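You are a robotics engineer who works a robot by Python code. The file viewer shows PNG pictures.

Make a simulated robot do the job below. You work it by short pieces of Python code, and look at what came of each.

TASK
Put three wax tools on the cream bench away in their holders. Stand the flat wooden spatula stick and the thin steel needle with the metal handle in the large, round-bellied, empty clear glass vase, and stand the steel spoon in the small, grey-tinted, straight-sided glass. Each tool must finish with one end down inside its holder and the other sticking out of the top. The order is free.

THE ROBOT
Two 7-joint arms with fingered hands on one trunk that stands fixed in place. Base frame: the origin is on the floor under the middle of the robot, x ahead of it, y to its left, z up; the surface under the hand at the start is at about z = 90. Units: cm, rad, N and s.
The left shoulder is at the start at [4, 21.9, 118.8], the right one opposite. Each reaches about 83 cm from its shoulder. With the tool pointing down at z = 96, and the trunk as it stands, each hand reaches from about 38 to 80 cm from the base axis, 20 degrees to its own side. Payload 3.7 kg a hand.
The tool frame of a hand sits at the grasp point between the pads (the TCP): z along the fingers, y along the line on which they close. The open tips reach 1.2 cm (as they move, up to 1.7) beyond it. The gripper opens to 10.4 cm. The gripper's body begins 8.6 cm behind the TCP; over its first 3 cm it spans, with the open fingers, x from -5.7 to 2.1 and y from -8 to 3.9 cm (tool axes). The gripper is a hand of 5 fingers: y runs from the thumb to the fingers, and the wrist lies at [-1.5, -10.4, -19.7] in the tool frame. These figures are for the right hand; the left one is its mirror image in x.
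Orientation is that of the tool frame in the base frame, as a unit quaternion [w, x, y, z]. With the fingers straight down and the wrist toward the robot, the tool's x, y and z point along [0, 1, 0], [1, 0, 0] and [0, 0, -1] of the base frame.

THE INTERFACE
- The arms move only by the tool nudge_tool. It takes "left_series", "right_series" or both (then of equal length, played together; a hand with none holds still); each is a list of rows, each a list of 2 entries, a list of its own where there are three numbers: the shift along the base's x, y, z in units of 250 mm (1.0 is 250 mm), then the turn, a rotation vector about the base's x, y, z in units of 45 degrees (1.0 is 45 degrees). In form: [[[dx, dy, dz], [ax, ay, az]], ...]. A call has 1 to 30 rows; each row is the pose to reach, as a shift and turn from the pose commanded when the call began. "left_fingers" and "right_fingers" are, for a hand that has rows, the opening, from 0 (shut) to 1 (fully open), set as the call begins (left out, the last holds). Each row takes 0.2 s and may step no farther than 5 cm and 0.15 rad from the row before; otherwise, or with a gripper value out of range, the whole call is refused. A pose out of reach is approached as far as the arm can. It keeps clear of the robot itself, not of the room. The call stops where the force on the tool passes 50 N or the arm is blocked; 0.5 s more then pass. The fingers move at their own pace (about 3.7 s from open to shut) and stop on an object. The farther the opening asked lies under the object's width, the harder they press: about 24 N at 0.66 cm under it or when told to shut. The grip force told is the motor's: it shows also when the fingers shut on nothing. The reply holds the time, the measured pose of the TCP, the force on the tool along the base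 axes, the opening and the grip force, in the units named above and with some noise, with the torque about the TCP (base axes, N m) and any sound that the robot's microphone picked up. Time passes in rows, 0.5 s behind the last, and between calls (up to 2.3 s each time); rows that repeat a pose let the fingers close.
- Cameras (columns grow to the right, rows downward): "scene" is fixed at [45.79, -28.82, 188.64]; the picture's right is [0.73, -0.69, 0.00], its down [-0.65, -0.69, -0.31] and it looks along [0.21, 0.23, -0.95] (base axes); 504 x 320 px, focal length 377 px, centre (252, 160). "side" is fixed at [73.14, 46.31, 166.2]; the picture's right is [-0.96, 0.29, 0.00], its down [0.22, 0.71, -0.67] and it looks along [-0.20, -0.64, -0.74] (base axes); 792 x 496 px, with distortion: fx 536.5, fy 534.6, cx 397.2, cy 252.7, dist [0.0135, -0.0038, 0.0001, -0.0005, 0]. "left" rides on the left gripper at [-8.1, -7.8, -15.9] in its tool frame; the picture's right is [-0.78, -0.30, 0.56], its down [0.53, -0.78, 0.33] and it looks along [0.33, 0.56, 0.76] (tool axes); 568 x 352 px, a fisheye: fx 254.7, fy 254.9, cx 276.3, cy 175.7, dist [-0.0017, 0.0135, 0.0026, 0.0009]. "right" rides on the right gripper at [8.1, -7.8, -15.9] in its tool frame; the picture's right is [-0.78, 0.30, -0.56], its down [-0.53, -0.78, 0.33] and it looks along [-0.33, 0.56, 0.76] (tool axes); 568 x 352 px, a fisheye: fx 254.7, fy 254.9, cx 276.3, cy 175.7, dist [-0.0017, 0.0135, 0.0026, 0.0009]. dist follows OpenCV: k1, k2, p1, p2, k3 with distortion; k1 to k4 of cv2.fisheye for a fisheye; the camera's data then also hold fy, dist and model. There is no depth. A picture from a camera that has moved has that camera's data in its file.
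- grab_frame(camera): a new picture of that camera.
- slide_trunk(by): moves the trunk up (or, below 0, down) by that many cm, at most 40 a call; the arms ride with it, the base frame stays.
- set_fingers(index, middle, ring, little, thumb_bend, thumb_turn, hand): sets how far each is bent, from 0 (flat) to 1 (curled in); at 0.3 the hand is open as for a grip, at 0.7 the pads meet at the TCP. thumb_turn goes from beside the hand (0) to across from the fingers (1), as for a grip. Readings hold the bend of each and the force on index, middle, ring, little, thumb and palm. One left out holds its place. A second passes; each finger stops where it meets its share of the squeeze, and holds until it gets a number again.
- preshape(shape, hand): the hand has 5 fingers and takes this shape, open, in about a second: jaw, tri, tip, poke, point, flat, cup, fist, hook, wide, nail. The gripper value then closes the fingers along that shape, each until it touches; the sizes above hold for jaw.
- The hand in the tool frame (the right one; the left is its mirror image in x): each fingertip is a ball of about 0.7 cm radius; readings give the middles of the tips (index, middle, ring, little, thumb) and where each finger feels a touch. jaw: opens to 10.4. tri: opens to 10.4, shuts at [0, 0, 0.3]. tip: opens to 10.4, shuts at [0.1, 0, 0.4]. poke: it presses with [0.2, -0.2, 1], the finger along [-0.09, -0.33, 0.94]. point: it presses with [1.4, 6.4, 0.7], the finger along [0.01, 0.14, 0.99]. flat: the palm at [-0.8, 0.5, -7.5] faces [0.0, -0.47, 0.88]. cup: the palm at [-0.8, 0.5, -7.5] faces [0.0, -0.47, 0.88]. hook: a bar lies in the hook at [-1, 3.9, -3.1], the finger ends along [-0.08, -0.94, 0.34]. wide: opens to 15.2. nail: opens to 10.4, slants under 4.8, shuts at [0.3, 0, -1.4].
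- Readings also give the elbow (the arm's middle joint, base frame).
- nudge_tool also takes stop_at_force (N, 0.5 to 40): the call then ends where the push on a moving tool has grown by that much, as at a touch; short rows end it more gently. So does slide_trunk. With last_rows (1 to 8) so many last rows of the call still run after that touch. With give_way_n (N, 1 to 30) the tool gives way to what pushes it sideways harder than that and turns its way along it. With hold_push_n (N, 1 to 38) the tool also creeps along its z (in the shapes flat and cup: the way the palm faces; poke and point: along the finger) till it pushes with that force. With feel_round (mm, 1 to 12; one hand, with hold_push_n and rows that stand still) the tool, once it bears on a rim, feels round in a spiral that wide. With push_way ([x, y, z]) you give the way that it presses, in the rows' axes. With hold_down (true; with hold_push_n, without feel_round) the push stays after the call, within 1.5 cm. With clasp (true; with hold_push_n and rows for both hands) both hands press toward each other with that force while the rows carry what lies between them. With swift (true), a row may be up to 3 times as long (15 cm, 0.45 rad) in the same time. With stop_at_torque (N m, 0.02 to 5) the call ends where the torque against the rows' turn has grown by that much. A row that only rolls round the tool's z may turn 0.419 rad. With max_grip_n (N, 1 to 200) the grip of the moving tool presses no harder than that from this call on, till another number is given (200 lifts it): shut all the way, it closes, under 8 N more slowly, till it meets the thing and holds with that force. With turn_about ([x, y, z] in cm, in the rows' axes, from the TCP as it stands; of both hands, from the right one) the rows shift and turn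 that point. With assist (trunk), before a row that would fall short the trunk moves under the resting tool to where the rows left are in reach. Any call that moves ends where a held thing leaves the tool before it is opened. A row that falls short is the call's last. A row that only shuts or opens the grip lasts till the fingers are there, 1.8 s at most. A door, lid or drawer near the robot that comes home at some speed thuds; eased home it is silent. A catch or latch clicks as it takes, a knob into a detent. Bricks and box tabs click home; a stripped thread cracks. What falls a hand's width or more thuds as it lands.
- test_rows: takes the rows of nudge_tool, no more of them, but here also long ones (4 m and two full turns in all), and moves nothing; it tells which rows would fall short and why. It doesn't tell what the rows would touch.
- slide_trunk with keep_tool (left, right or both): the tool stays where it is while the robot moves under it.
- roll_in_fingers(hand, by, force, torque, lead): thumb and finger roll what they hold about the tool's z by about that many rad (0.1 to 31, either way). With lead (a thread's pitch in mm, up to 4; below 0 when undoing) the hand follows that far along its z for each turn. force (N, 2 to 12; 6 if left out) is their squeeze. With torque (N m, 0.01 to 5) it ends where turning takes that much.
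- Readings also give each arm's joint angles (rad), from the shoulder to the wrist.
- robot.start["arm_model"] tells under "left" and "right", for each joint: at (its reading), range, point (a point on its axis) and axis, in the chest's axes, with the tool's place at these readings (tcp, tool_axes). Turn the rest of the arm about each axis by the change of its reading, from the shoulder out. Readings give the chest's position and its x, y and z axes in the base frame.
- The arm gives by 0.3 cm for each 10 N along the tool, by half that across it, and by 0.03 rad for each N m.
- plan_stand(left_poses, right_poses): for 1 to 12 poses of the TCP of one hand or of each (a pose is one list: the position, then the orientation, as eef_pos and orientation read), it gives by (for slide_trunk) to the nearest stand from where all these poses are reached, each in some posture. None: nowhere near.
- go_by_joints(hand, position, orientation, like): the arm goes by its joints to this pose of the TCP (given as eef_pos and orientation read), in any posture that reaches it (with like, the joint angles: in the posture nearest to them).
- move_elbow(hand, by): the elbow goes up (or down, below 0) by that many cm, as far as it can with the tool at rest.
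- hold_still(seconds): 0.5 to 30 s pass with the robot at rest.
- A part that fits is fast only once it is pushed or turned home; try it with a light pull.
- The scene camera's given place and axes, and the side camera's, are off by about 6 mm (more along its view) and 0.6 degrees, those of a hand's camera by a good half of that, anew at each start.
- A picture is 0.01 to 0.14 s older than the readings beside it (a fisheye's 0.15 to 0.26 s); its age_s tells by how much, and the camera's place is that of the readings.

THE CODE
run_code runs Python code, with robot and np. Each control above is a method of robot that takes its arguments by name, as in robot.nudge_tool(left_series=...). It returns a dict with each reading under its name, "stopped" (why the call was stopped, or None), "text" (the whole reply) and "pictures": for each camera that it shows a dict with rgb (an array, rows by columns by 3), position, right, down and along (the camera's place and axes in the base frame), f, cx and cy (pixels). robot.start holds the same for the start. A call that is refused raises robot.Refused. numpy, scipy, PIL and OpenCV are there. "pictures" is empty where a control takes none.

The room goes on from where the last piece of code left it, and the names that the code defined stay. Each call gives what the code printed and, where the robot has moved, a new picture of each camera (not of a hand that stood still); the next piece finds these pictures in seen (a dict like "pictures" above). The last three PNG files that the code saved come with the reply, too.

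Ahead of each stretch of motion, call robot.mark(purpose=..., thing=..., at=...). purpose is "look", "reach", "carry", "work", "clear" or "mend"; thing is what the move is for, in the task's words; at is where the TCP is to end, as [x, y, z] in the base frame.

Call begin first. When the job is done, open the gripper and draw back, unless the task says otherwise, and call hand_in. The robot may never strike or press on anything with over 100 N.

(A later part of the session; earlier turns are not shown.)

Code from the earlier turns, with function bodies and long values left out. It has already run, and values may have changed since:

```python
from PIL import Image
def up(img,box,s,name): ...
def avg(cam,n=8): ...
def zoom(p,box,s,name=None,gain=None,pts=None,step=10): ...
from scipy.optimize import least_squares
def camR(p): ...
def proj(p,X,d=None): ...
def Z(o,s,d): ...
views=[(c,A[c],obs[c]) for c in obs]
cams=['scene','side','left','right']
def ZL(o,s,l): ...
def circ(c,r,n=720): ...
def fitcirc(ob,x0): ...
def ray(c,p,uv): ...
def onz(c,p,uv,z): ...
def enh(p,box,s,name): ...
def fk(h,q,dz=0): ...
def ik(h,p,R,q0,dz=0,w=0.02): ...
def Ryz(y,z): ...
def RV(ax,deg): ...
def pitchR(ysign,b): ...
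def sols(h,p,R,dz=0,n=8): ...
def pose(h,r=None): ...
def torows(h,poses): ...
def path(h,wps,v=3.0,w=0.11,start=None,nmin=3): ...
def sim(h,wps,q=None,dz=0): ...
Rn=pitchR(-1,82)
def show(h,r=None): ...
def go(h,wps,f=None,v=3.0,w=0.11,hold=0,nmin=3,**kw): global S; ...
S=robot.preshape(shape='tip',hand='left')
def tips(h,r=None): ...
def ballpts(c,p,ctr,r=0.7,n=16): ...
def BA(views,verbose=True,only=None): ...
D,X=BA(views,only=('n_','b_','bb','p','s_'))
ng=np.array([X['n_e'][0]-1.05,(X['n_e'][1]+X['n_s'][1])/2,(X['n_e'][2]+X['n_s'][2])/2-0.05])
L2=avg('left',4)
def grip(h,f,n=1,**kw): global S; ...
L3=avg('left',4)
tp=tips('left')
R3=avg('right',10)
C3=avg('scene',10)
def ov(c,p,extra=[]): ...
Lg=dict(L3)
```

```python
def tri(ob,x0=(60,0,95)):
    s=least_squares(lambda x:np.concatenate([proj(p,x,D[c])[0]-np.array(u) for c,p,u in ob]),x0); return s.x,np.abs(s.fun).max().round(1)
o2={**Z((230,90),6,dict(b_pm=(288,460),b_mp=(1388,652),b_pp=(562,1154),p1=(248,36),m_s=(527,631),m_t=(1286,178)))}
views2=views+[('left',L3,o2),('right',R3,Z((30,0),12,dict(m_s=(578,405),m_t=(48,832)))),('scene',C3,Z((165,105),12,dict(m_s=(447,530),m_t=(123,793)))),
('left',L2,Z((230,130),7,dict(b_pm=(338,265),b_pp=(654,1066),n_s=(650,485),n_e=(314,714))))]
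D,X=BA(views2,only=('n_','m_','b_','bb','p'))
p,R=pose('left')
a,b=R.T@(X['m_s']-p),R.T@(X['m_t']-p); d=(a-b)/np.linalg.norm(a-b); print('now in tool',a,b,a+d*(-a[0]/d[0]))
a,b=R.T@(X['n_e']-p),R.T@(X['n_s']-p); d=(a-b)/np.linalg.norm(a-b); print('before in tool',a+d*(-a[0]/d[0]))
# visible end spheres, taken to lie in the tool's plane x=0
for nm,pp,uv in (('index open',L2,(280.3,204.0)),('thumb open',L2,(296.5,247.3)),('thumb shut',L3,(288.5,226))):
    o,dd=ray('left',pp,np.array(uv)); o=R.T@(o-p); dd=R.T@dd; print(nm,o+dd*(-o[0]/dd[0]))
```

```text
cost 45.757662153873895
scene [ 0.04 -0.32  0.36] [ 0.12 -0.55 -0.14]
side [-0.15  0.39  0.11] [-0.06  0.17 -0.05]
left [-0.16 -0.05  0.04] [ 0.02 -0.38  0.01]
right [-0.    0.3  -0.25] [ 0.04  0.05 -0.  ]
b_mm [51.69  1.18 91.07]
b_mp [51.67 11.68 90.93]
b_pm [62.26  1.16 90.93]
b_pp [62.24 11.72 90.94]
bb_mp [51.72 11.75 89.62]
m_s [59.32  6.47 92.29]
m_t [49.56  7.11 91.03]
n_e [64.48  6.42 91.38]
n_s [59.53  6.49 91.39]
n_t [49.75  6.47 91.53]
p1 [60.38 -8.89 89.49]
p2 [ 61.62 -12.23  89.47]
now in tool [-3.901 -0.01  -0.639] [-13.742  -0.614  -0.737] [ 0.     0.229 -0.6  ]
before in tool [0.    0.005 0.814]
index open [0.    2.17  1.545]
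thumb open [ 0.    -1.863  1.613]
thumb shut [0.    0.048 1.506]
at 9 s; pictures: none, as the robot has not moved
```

```python
p,R=pose('left')
tgt=np.array([63.15,6.5,92.75])
robot.mark(purpose='mend',thing='thin steel needle with the metal handle',at=tgt.tolist())
ps=[(p,R)]*3+[(p+(tgt-p)*s,R) for s in (0.5,1,1)]
S=robot.nudge_tool(left_series=torows('left',ps),left_fingers=0.17); show('left')
def avg(cam,n=8):
    ps=[robot.grab_frame(camera=cam)['pictures'][cam] for i in range(n)]
    p=dict(ps[-1]); p['fl']=np.mean([q['rgb'].astype(float) for q in ps],0); p['rgb']=p['fl'].astype(np.uint8)
    for k in('position','right','down','along'): p[k]=np.mean([q[k] for q in ps],0)
    p['sd']=np.std([q['position'] for q in ps],0)
    return p
L4=avg('left',6); R4=avg('right',8); C4=avg('scene',6); tp=tips('left'); print(L4['sd'],tp[[0,4]])
zoom(L4,(230,90,470,290),6,'a.png',gain=(0.5,99.9),pts=ov('left',L4))
zoom(R4,(25,0,130,90),12,'b.png',gain=(0.5,99.9),pts=ov('right',R4))
zoom(C4,(165,105,245,190),12,'c.png',gain=(0.5,99.9))
```

```text
stopped None t 11.3
  eef_pos [63.07, 6.52, 92.59]
  orientation [0.001, 0.998, -0.002, 0.07]
  force [-1.2, -0.5, -0.5]
  ft_torque [-0.01, 0.0, -0.04]
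  opening 1.64
  grasp_force 0.1
  bend [0.63, 0.93, 0.95, 0.96, 0.64, 1.0]
  finger forces [0.0, 0.0, 0.1, 0.0, 0.1, 0.0]
  fingertips [[0.01, 1.6, 0.41], [0.85, -0.32, -4.83], [2.41, -0.61, -5.51], [3.63, -0.8, -6.1], [-0.02, -1.81, 0.3]]
  joint angles [1.288, 0.239, -1.07, 0.763, 1.62, -1.278, -1.248]
  elbow [34.46, 27.84, 110.82]
[0. 0. 0.] [[63.131  4.919 92.188]
 [63.1    8.329 92.287]]
at 11 s; pictures: scene, left, side, a.png, b.png, c.png
```

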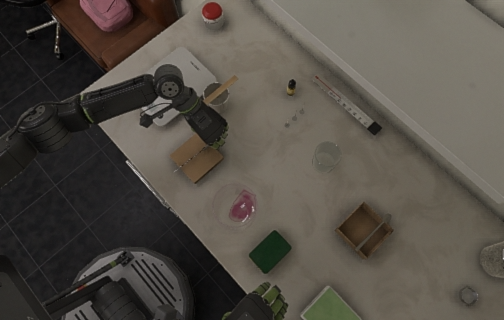

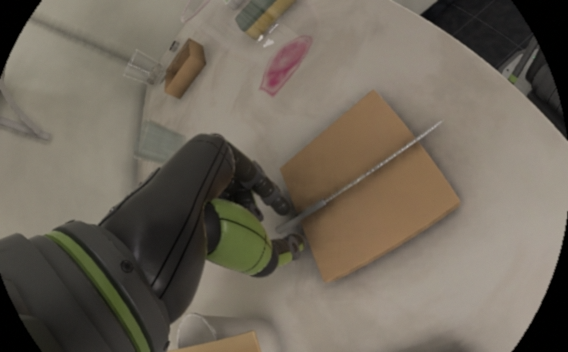

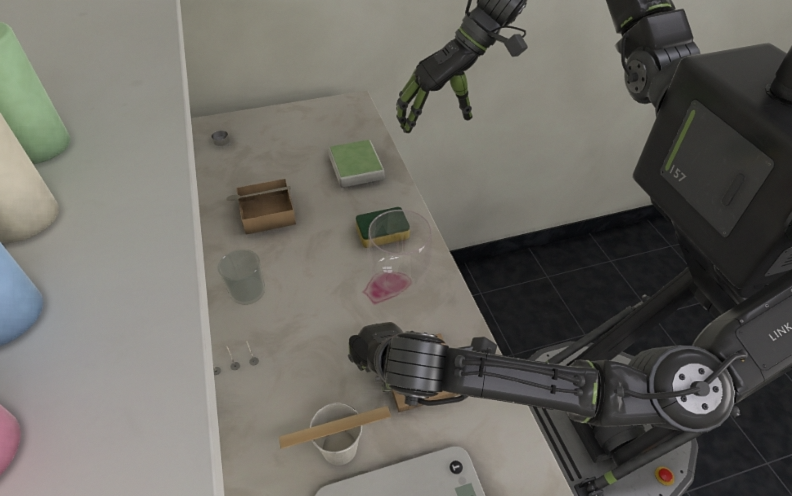

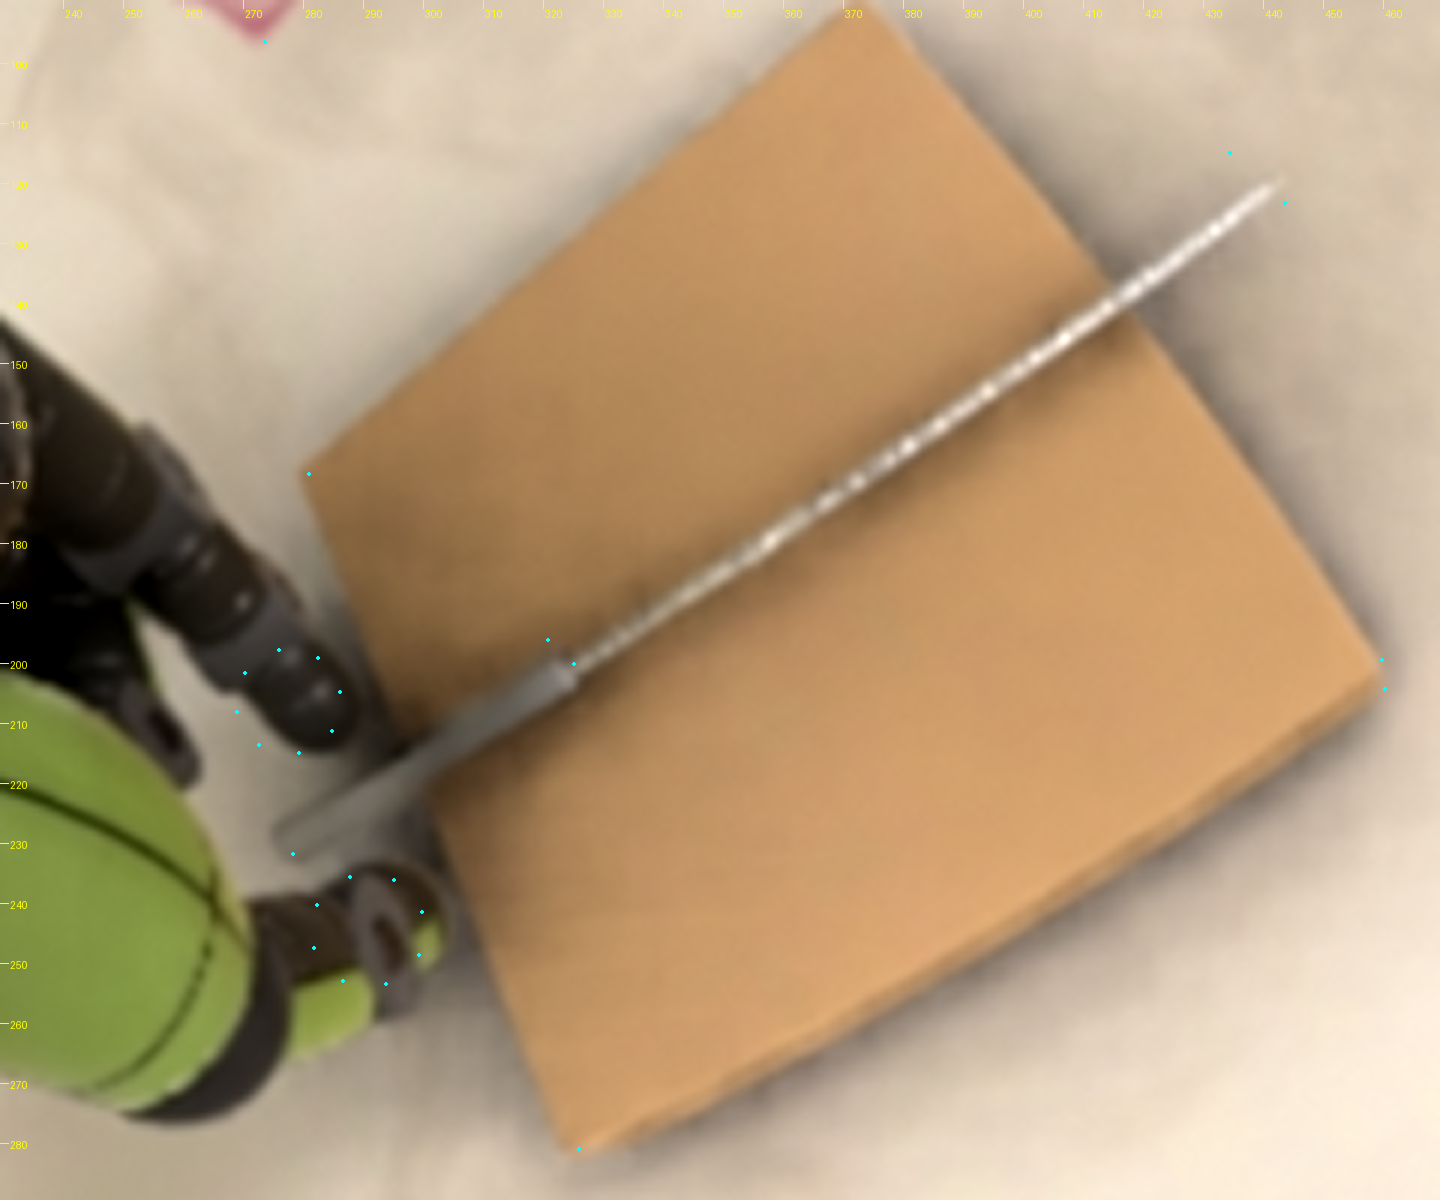

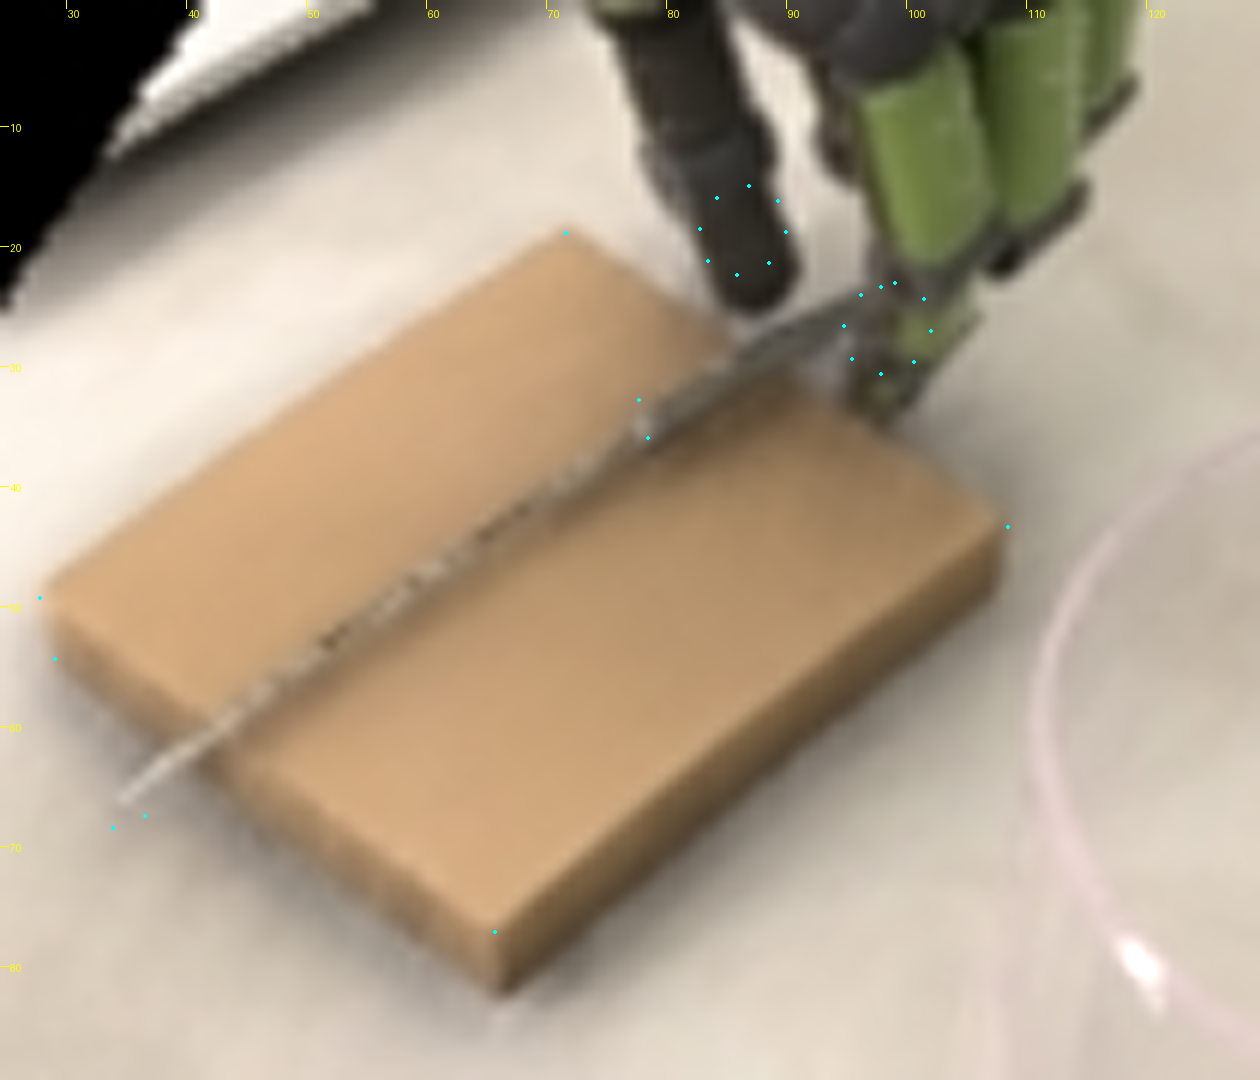

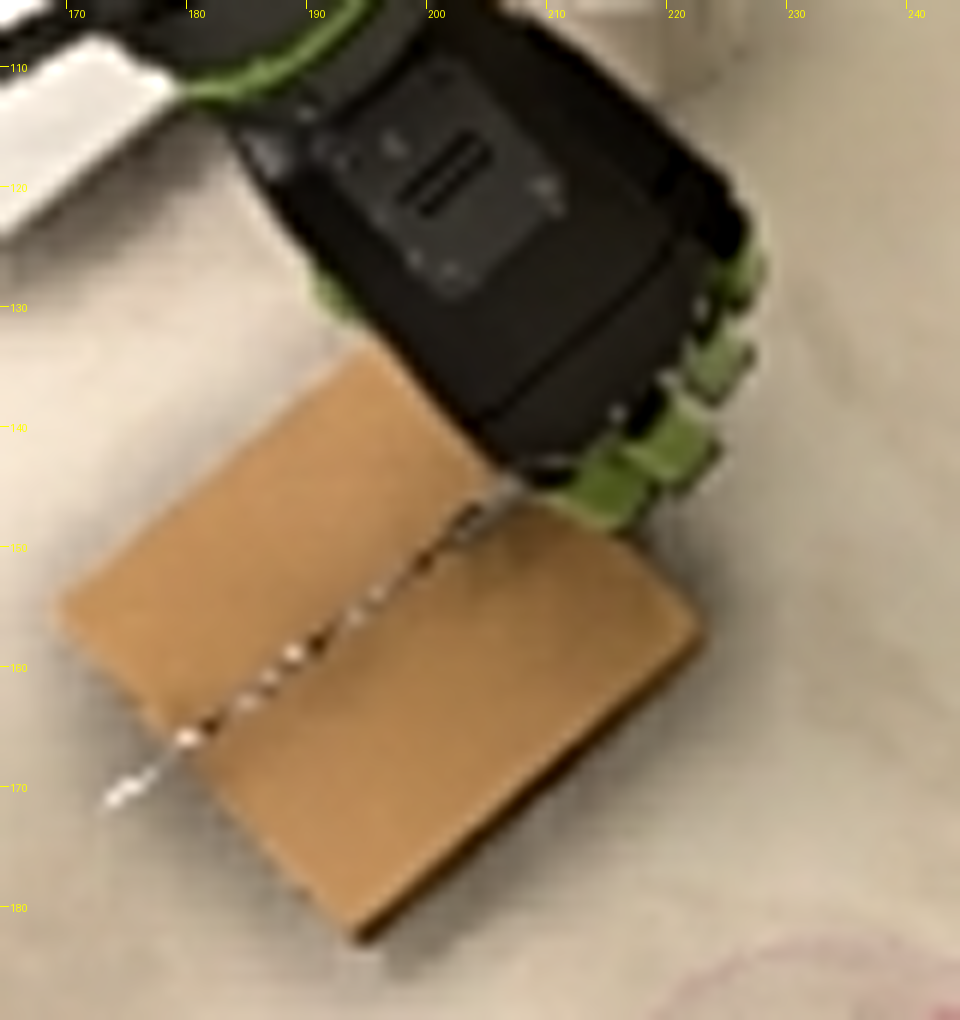

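```python
from scipy.sparse import lil_matrix
def BA(views,only=None,zp={}):
    names=sorted({k for v in views for k in v[2]}); ni={k:i for i,k in enumerate(names)}; nv=len(views); o3=24+6*nv
    def res(x):
        XX=x[o3:].reshape(-1,3); r=[]
        for j,(c,p,o) in enumerate(views):
            i=cams.index(c); ks=list(o); hand=c in('left','right'); e=x[24+6*j:30+6*j]
            r.append(((proj(p,XX[[ni[k] for k in ks]],x[6*i:6*i+6]+(e if hand else 0))-np.array([o[k] for k in ks]))/(0.55 if hand else 0.4)).ravel())
            r.append(e/np.array([.08,.08,.08,.002,.002,.002]))
        for i,c in enumerate(cams):
            s=1 if c in('scene','side') else 0.55
            r.append(x[6*i:6*i+3]/(np.array([.35,.35,.55])*s)); r.append(x[6*i+3:6*i+6]/(0.0065*s))
        return np.concatenate(r)
    x0=np.concatenate([np.zeros(o3)]+[X.get(k,np.array([60,-5,93])) for k in names])
    s=least_squares(res,x0,x_scale='jac',max_nfev=15); s=least_squares(res,s.x,loss='soft_l1',x_scale='jac',max_nfev=12)
    DD={c:s.x[6*i:6*i+6] for i,c in enumerate(cams)}; XX=dict(zip(names,s.x[o3:].reshape(-1,3)))
    for j,(c,p,o) in enumerate(views): p['d']=DD[c]+s.x[24+6*j:30+6*j]
    print('cost',s.cost)
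    for c in cams: print(c,DD[c][:3].round(2),np.degrees(DD[c][3:]).round(2))
    for k in names:
        if only is None or k.startswith(only): print(k,XX[k].round(2))
    return DD,XX
views=views+[('left',L4,Z((230,90),6,dict(b_pm=(296,469),b_mp=(1385,665),b_pp=(570,1160),p1=(259,43),k_s=(572,672),k_e=(286,846),k_t=(1282,182),f_th=(385,915),f_ix=(318,708)))),
('right',R4,Z((25,0),12,dict(b_pp=(569,226),b_pm=(1006,522),b_mm=(495,928),b_mp=(42,591),k_s=(646,428),k_t=(116,803),f_th=(755,270),f_ix=(876,392)))),
('scene',C4,Z((165,105),12,dict(k_t=(101,808))))]
D,X=BA(views,only=('n_','k_','f_','b_','bb','p','s_'))
p,R=pose('left')
o,dd=ray('left',L4,np.array(views[-3][2]['k_e'])); 
for k in('f_th','f_ix','k_s'): print(k,R.T@(X[k]-p))
```

```text
cost 40.17661658981386
scene [-0.01 -0.33  0.65] [ 0.2  -0.57 -0.13]
side [-0.13  0.27  0.28] [-0.1   0.16 -0.04]
left [-0.19 -0.03  0.05] [ 0.1  -0.44 -0.01]
right [-0.02  0.16 -0.3 ] [0.13 0.02 0.02]
b_mm [51.76  1.28 91.32]
b_mp [51.72 11.71 91.23]
b_pm [62.25  1.24 91.29]
b_pp [62.24 11.76 91.27]
bb_mp [51.77 11.77 89.91]
f_ix [63.07  4.89 91.64]
f_th [63.06  8.06 91.9 ]
k_e [ 383.55 -212.06 -338.73]
k_s [59.48  6.65 91.72]
k_t [49.6   7.15 91.71]
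n_e [64.47  6.46 91.75]
n_s [59.55  6.54 91.7 ]
n_t [49.8   6.53 91.81]
p1 [60.38 -8.75 89.78]
p2 [ 61.64 -12.08  89.73]
s_mm [64.4  13.62 96.9 ]
s_mp [64.44 15.23 96.82]
s_pm [79.37 13.68 96.89]
s_pp [79.39 15.31 96.93]
f_th [-0.108 -1.538  0.677]
f_ix [-0.129  1.626  0.941]
k_s [-3.675 -0.119  0.358]
at 11 s; pictures: none, as the robot has not moved
```

```python
del views[-3][2]['k_e']; X.pop('k_e')
grip('left',0.0,n=2,max_grip_n=4); print(S['text'][:760])
L5=avg('left',6); R5=avg('right',6)
ims=[zoom(q,(255,180,345,265),8,None,gain=(0.5,99.9)) for q in (L2,L3,L4,L5)]
def sheet(ims,name,nc=2):
    w=max(i.width for i in ims); h=max(i.height for i in ims); im=Image.new('RGB',(w*nc,h*((len(ims)+nc-1)//nc)))
    for k,i in enumerate(ims): im.paste(i,((k%nc)*w,(k//nc)*h))
    im.save(name)
sheet(ims,'a.png'); zoom(R5,(25,0,130,90),8,'b.png',gain=(0.5,99.9))
```

```text
time_s: 12.8
left_eef_pos: [63.07, 6.51, 92.55]
left_orientation: [0.001, 0.998, -0.002, 0.069]
left_force: [1.0, -0.9, -0.2]
left_mean force: [-0.06, -0.13, 0.17]
left_ft_torque: [0.01, 0.01, -0.01]
left_opening: 0.0
left_grasp_force: 4.3
left_shape: tip
left_bend: [0.69, 0.96, 0.98, 0.99, 0.7, 1.0]
left_finger forces: [0.0, 0.0, 0.0, 0.0, 0.0, 0.0]
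left_fingertips: [[-0.24, 0.39, 0.37], [0.9, -0.28, -5.18], [2.54, -0.77, -6.02], [3.6, -0.84, -6.54], [0.13, -0.76, 0.34]]
left_joint angles: [1.288, 0.239, -1.072, 0.761, 1.62, -1.278, -1.25]
left_elbow: [34.46, 27.84, 110.82]
right_eef_pos: [41.7, -31.09, 110.23]
right_orientation: [-0.001, 0.707, 0.707, 0.0]
right_force: [0.4, 0.3, 0.8]
right_mean force: [0.03, 0.07, 0.23]
right_ft_torque: [-0.02, 0.
at 20 s; pictures: scene, left, side, a.png, b.png
```

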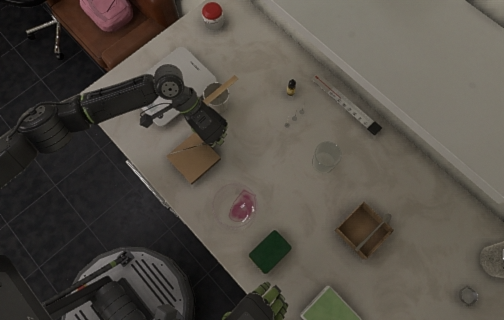

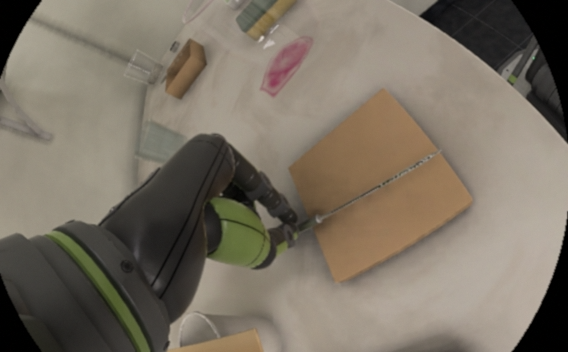

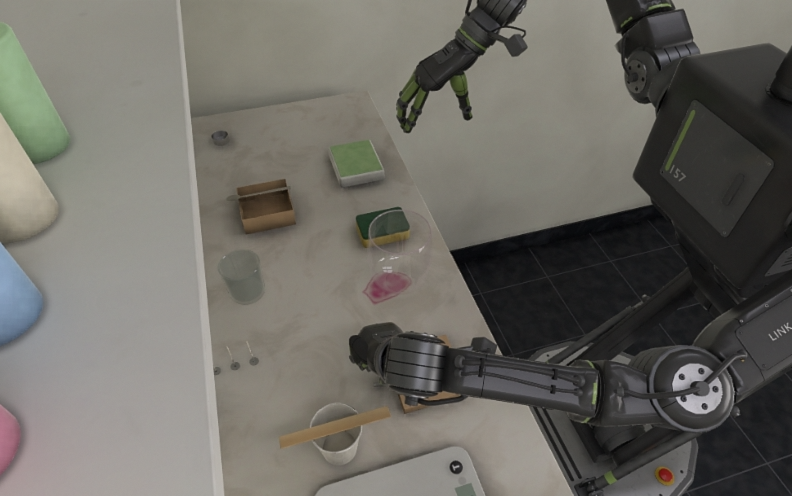

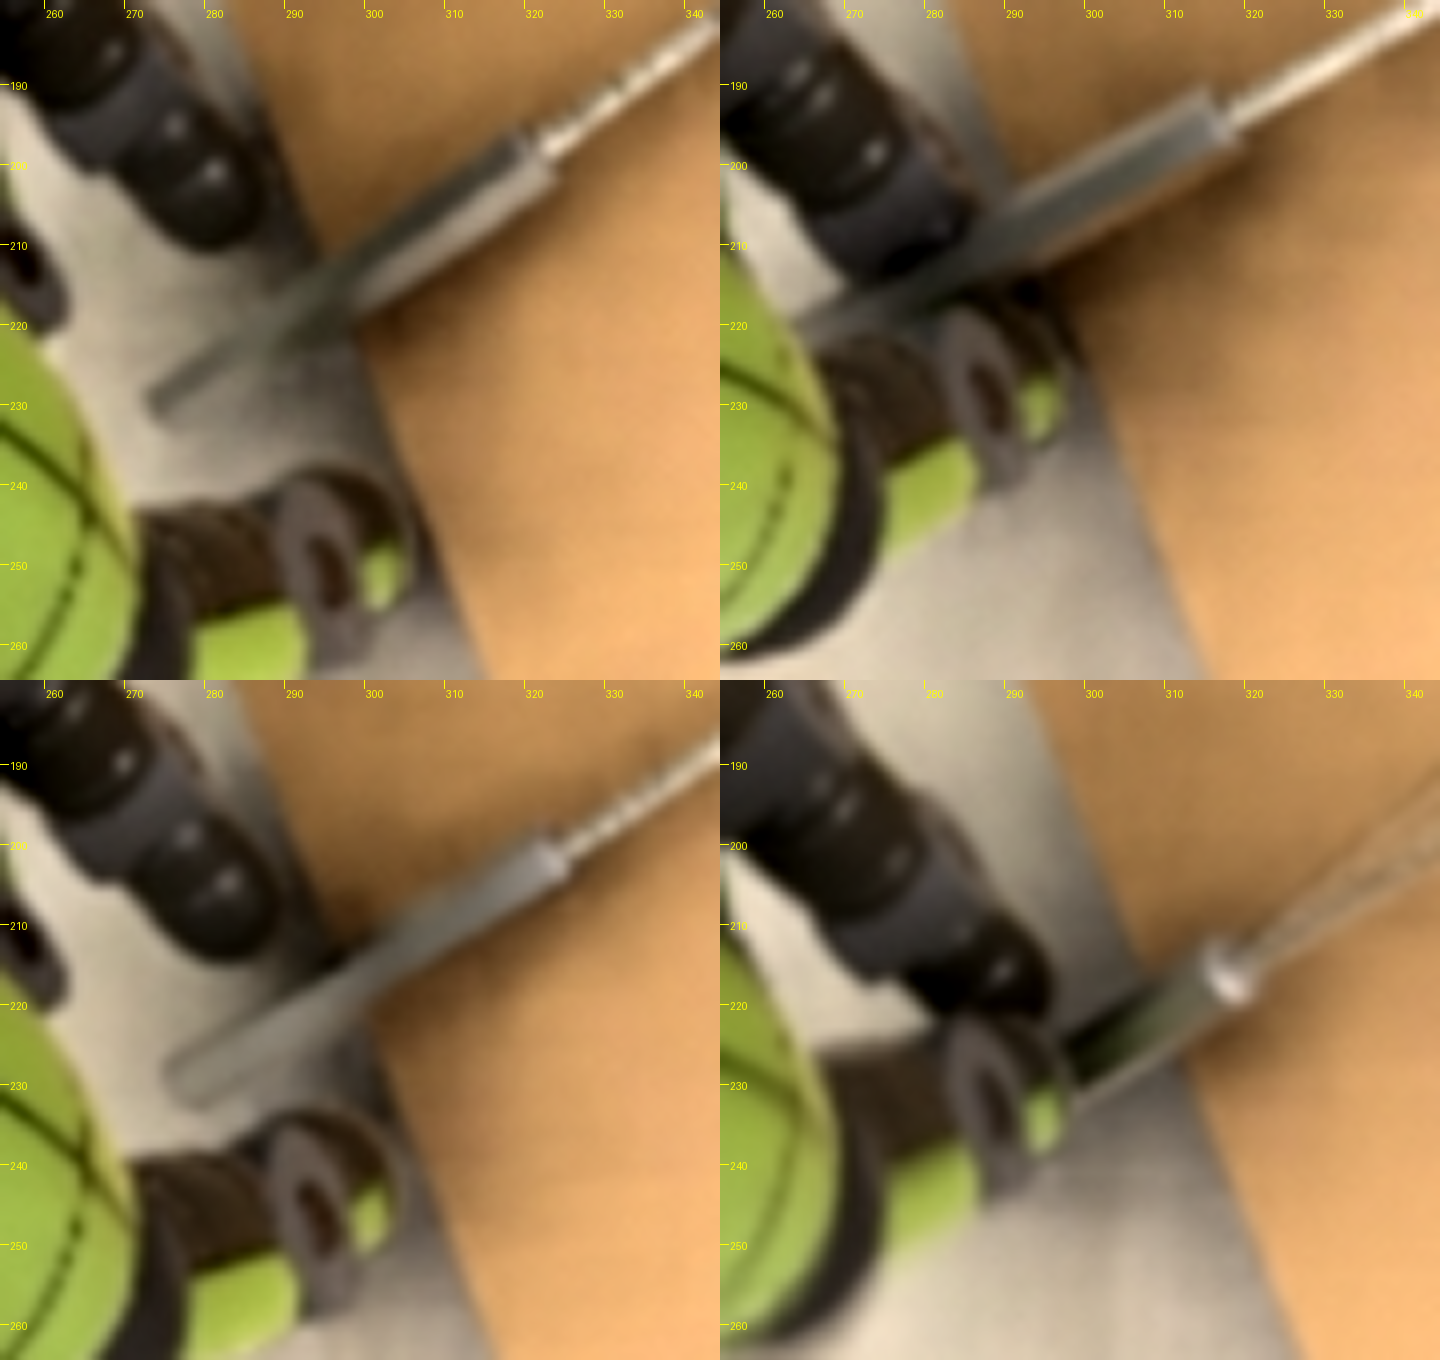

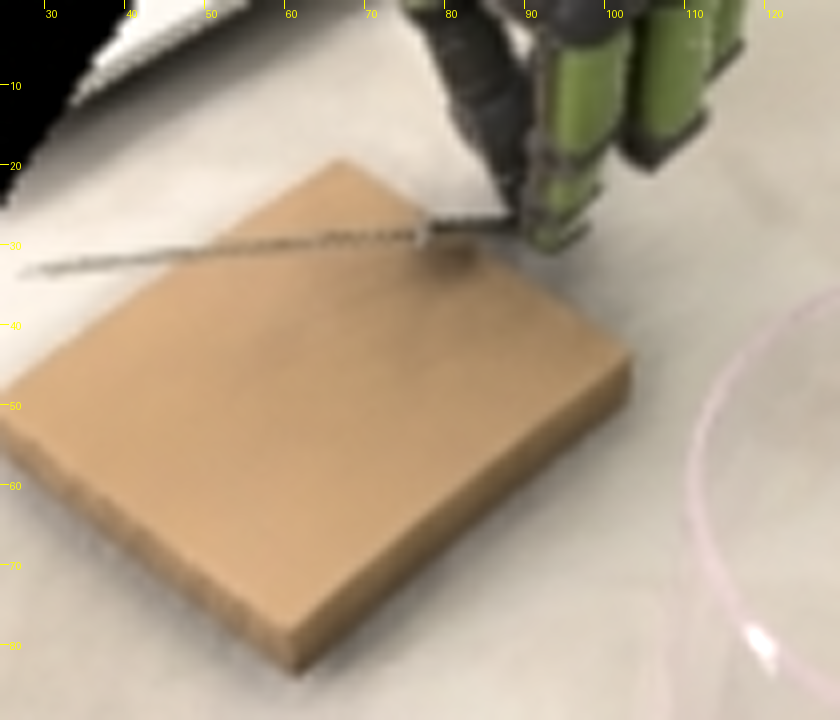

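```python
r=robot.grab_frame(camera='left'); L6=r['pictures']['left']; print(r['text'][:900])
R6=robot.grab_frame(camera='right')['pictures']['right']; C6=robot.grab_frame(camera='scene')['pictures']['scene']; S6=robot.grab_frame(camera='side')['pictures']['side']
zoom(L6,(230,80,480,290),5,'a.png',gain=(0.5,99.9))
sheet([zoom(R6,(15,0,125,90),7,gain=(0.5,99.9)),zoom(C6,(155,110,240,190),8,gain=(0.5,99.9)),zoom(S6,(350,340,470,430),6,gain=(0.5,99.9))],'b.png')
```

```text
taken
at 23 s; pictures: a.png, b.png
```

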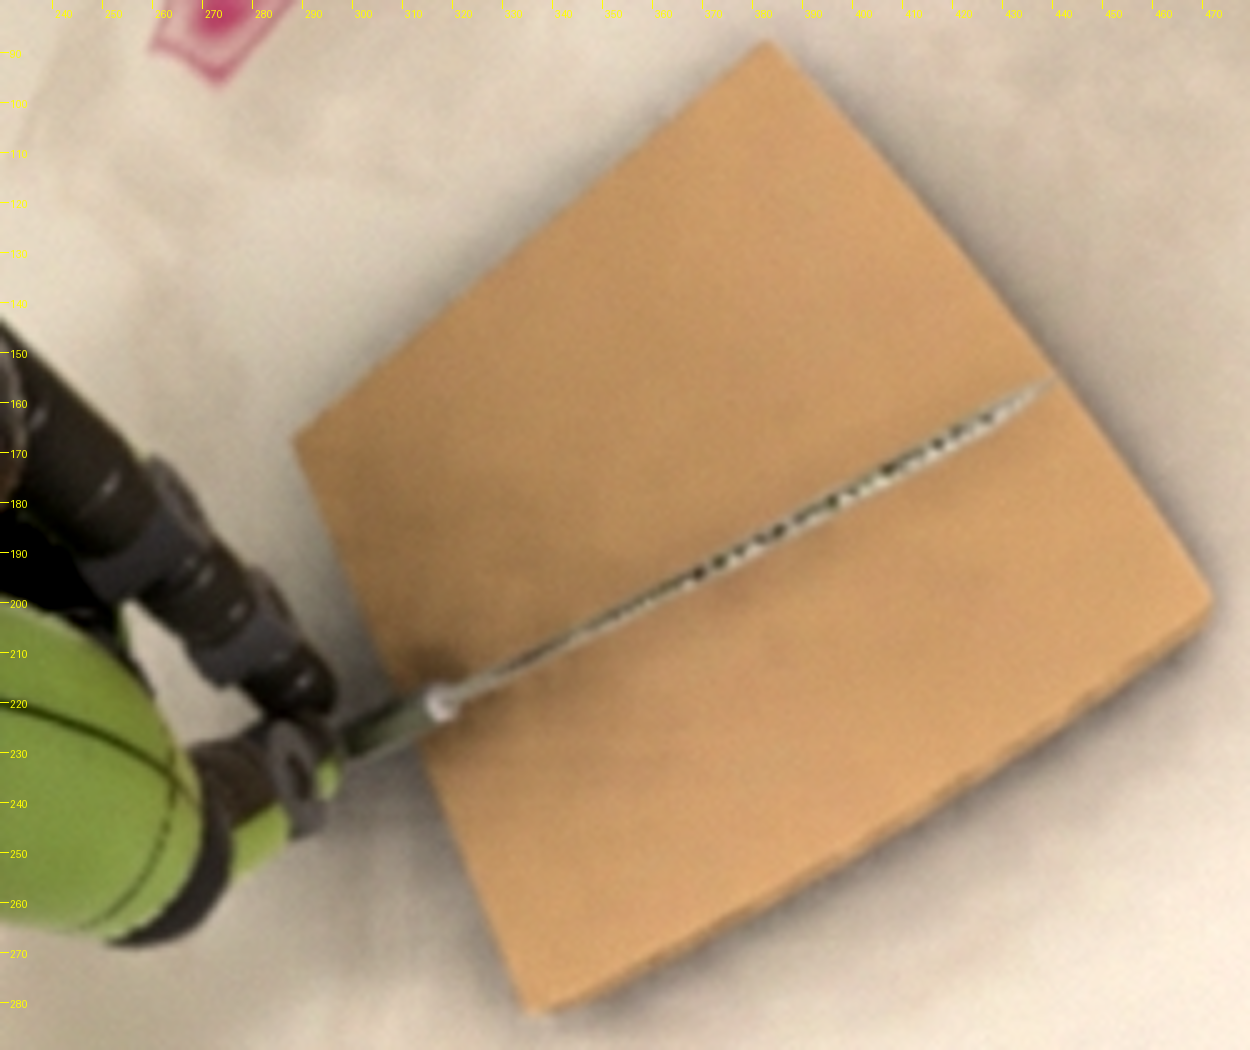

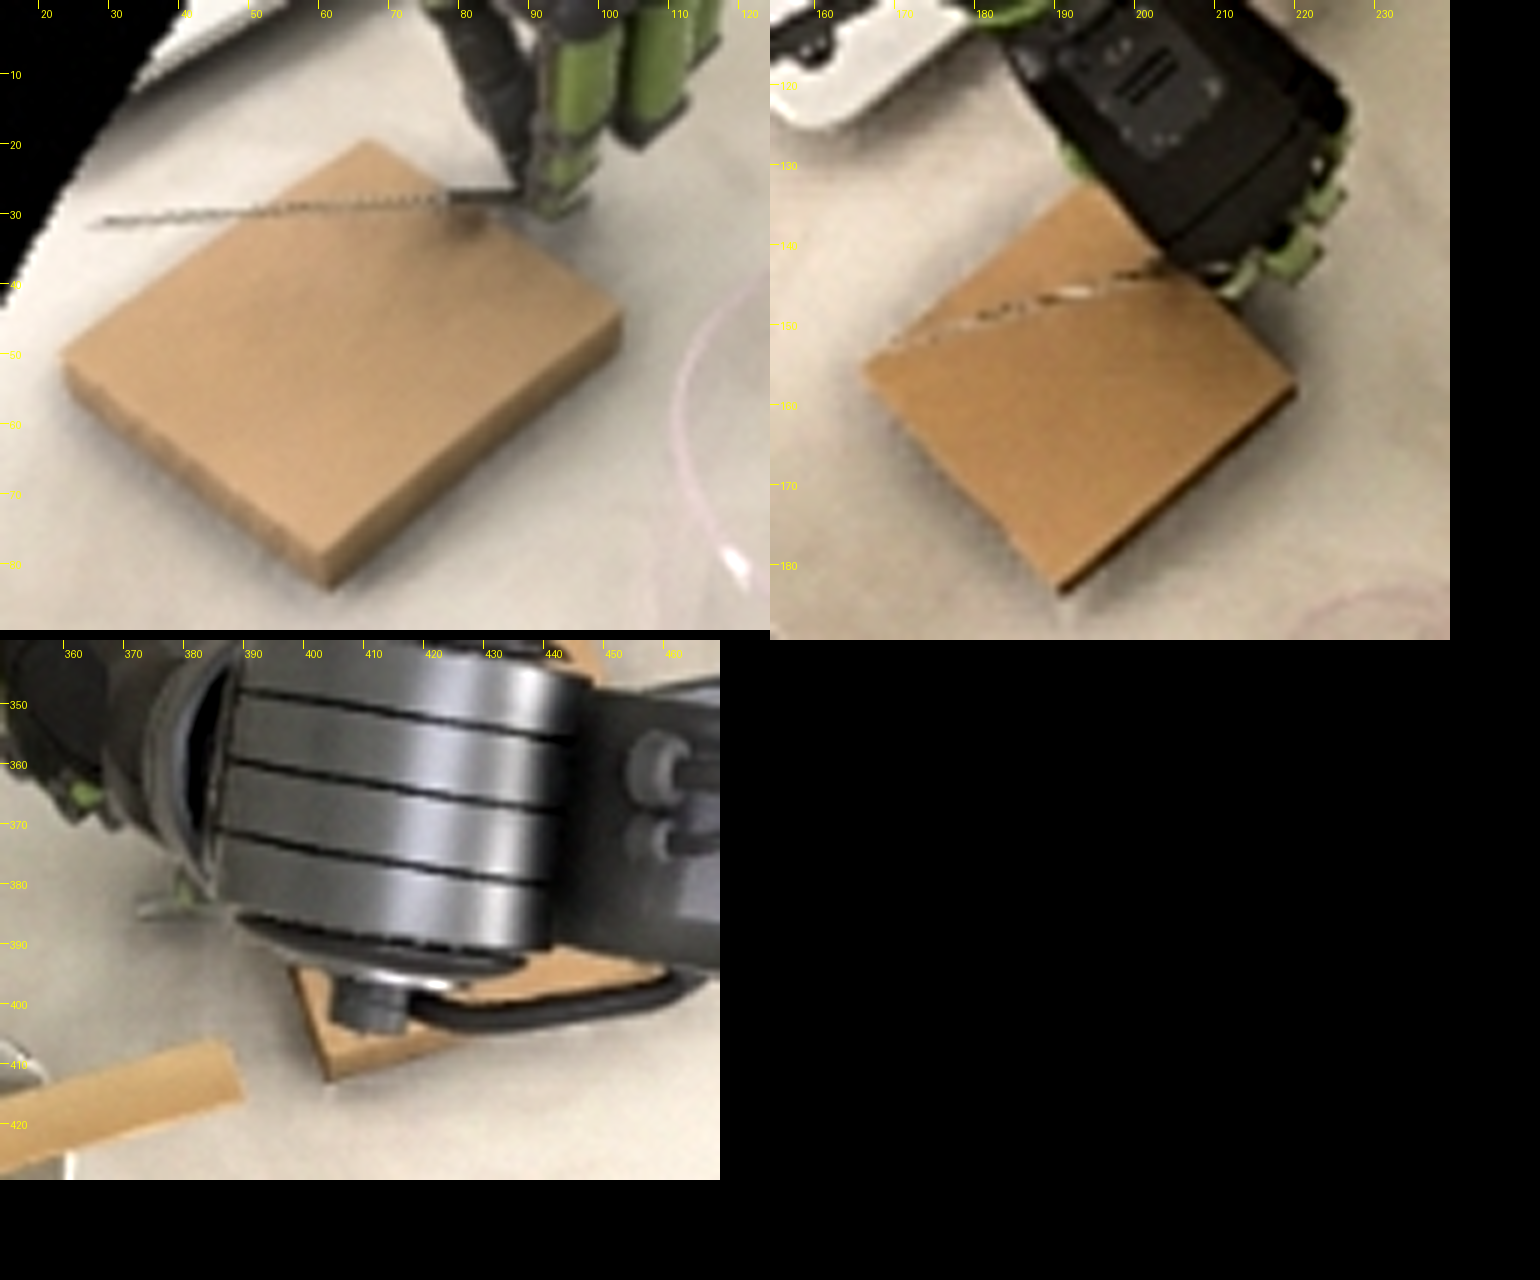

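```python
p,R=pose('left'); Rd=pitchR(-1,90)
robot.mark(purpose='mend',thing='thin steel needle with the metal handle',at=[60.5,6.6,95.3])
ps=[(p+[0,0,z],R) for z in (0.15,0.35,0.55,0.75,0.95,1.15,1.35,1.6,2.0)]
ps+=path('left',[([60.5,6.6,95.3],Rd)],v=1.0,start=ps[-1])
S=robot.nudge_tool(left_series=torows('left',ps)); show('left')
```

```text
stopped None t 26.2
  eef_pos [60.74, 6.66, 95.43]
  orientation [-0.003, 1.0, 0.003, 0.0]
  force [0.4, -0.5, 0.7]
  ft_torque [-0.04, 0.0, -0.02]
  opening 0.12
  grasp_force 3.3
  bend [0.7, 0.97, 0.98, 0.99, 0.69, 1.0]
  finger forces [0.0, 0.1, 0.0, 0.0, 0.0, 0.0]
  fingertips [[-0.35, 0.4, 0.41], [0.91, -0.27, -5.36], [2.45, -0.6, -5.99], [3.64, -0.64, -6.65], [0.14, -0.63, 0.27]]
  joint angles [1.33, 0.239, -1.054, 0.766, 1.655, -1.422, -1.138]
  elbow [34.53, 27.6, 112.3]
at 26 s; pictures: scene, left, side
```

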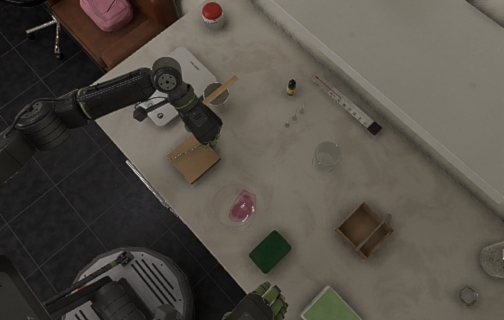

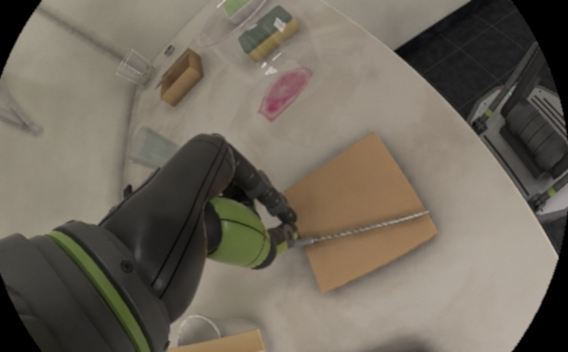

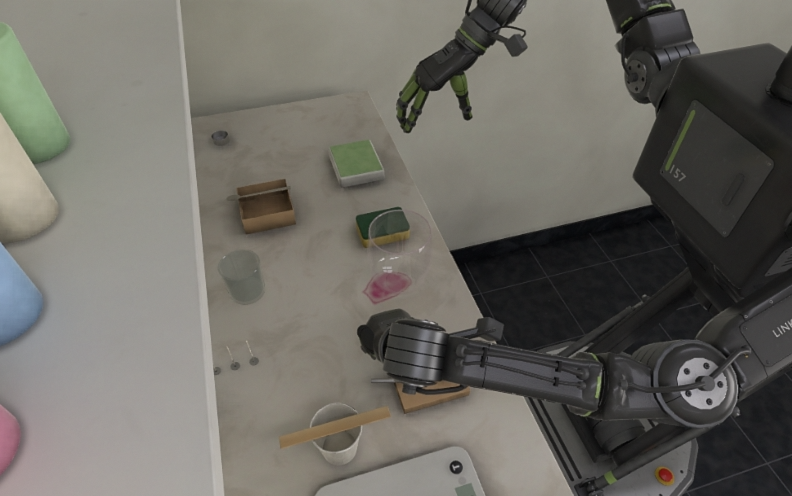

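```python
L7=avg('left',3); R7=avg('right',4); C7=avg('scene',4); S7=avg('side',3)
zoom(L7,(240,110,460,310),6,'a.png',gain=(0.5,99.9))
sheet([zoom(R7,(10,0,110,90),8,gain=(0.5,99.9)),zoom(C7,(155,110,240,190),9,gain=(0.5,99.9)),zoom(S7,(350,340,480,430),6,gain=(0.5,99.9))],'b.png')
```

```text
at 26 s; pictures: a.png, b.png
```

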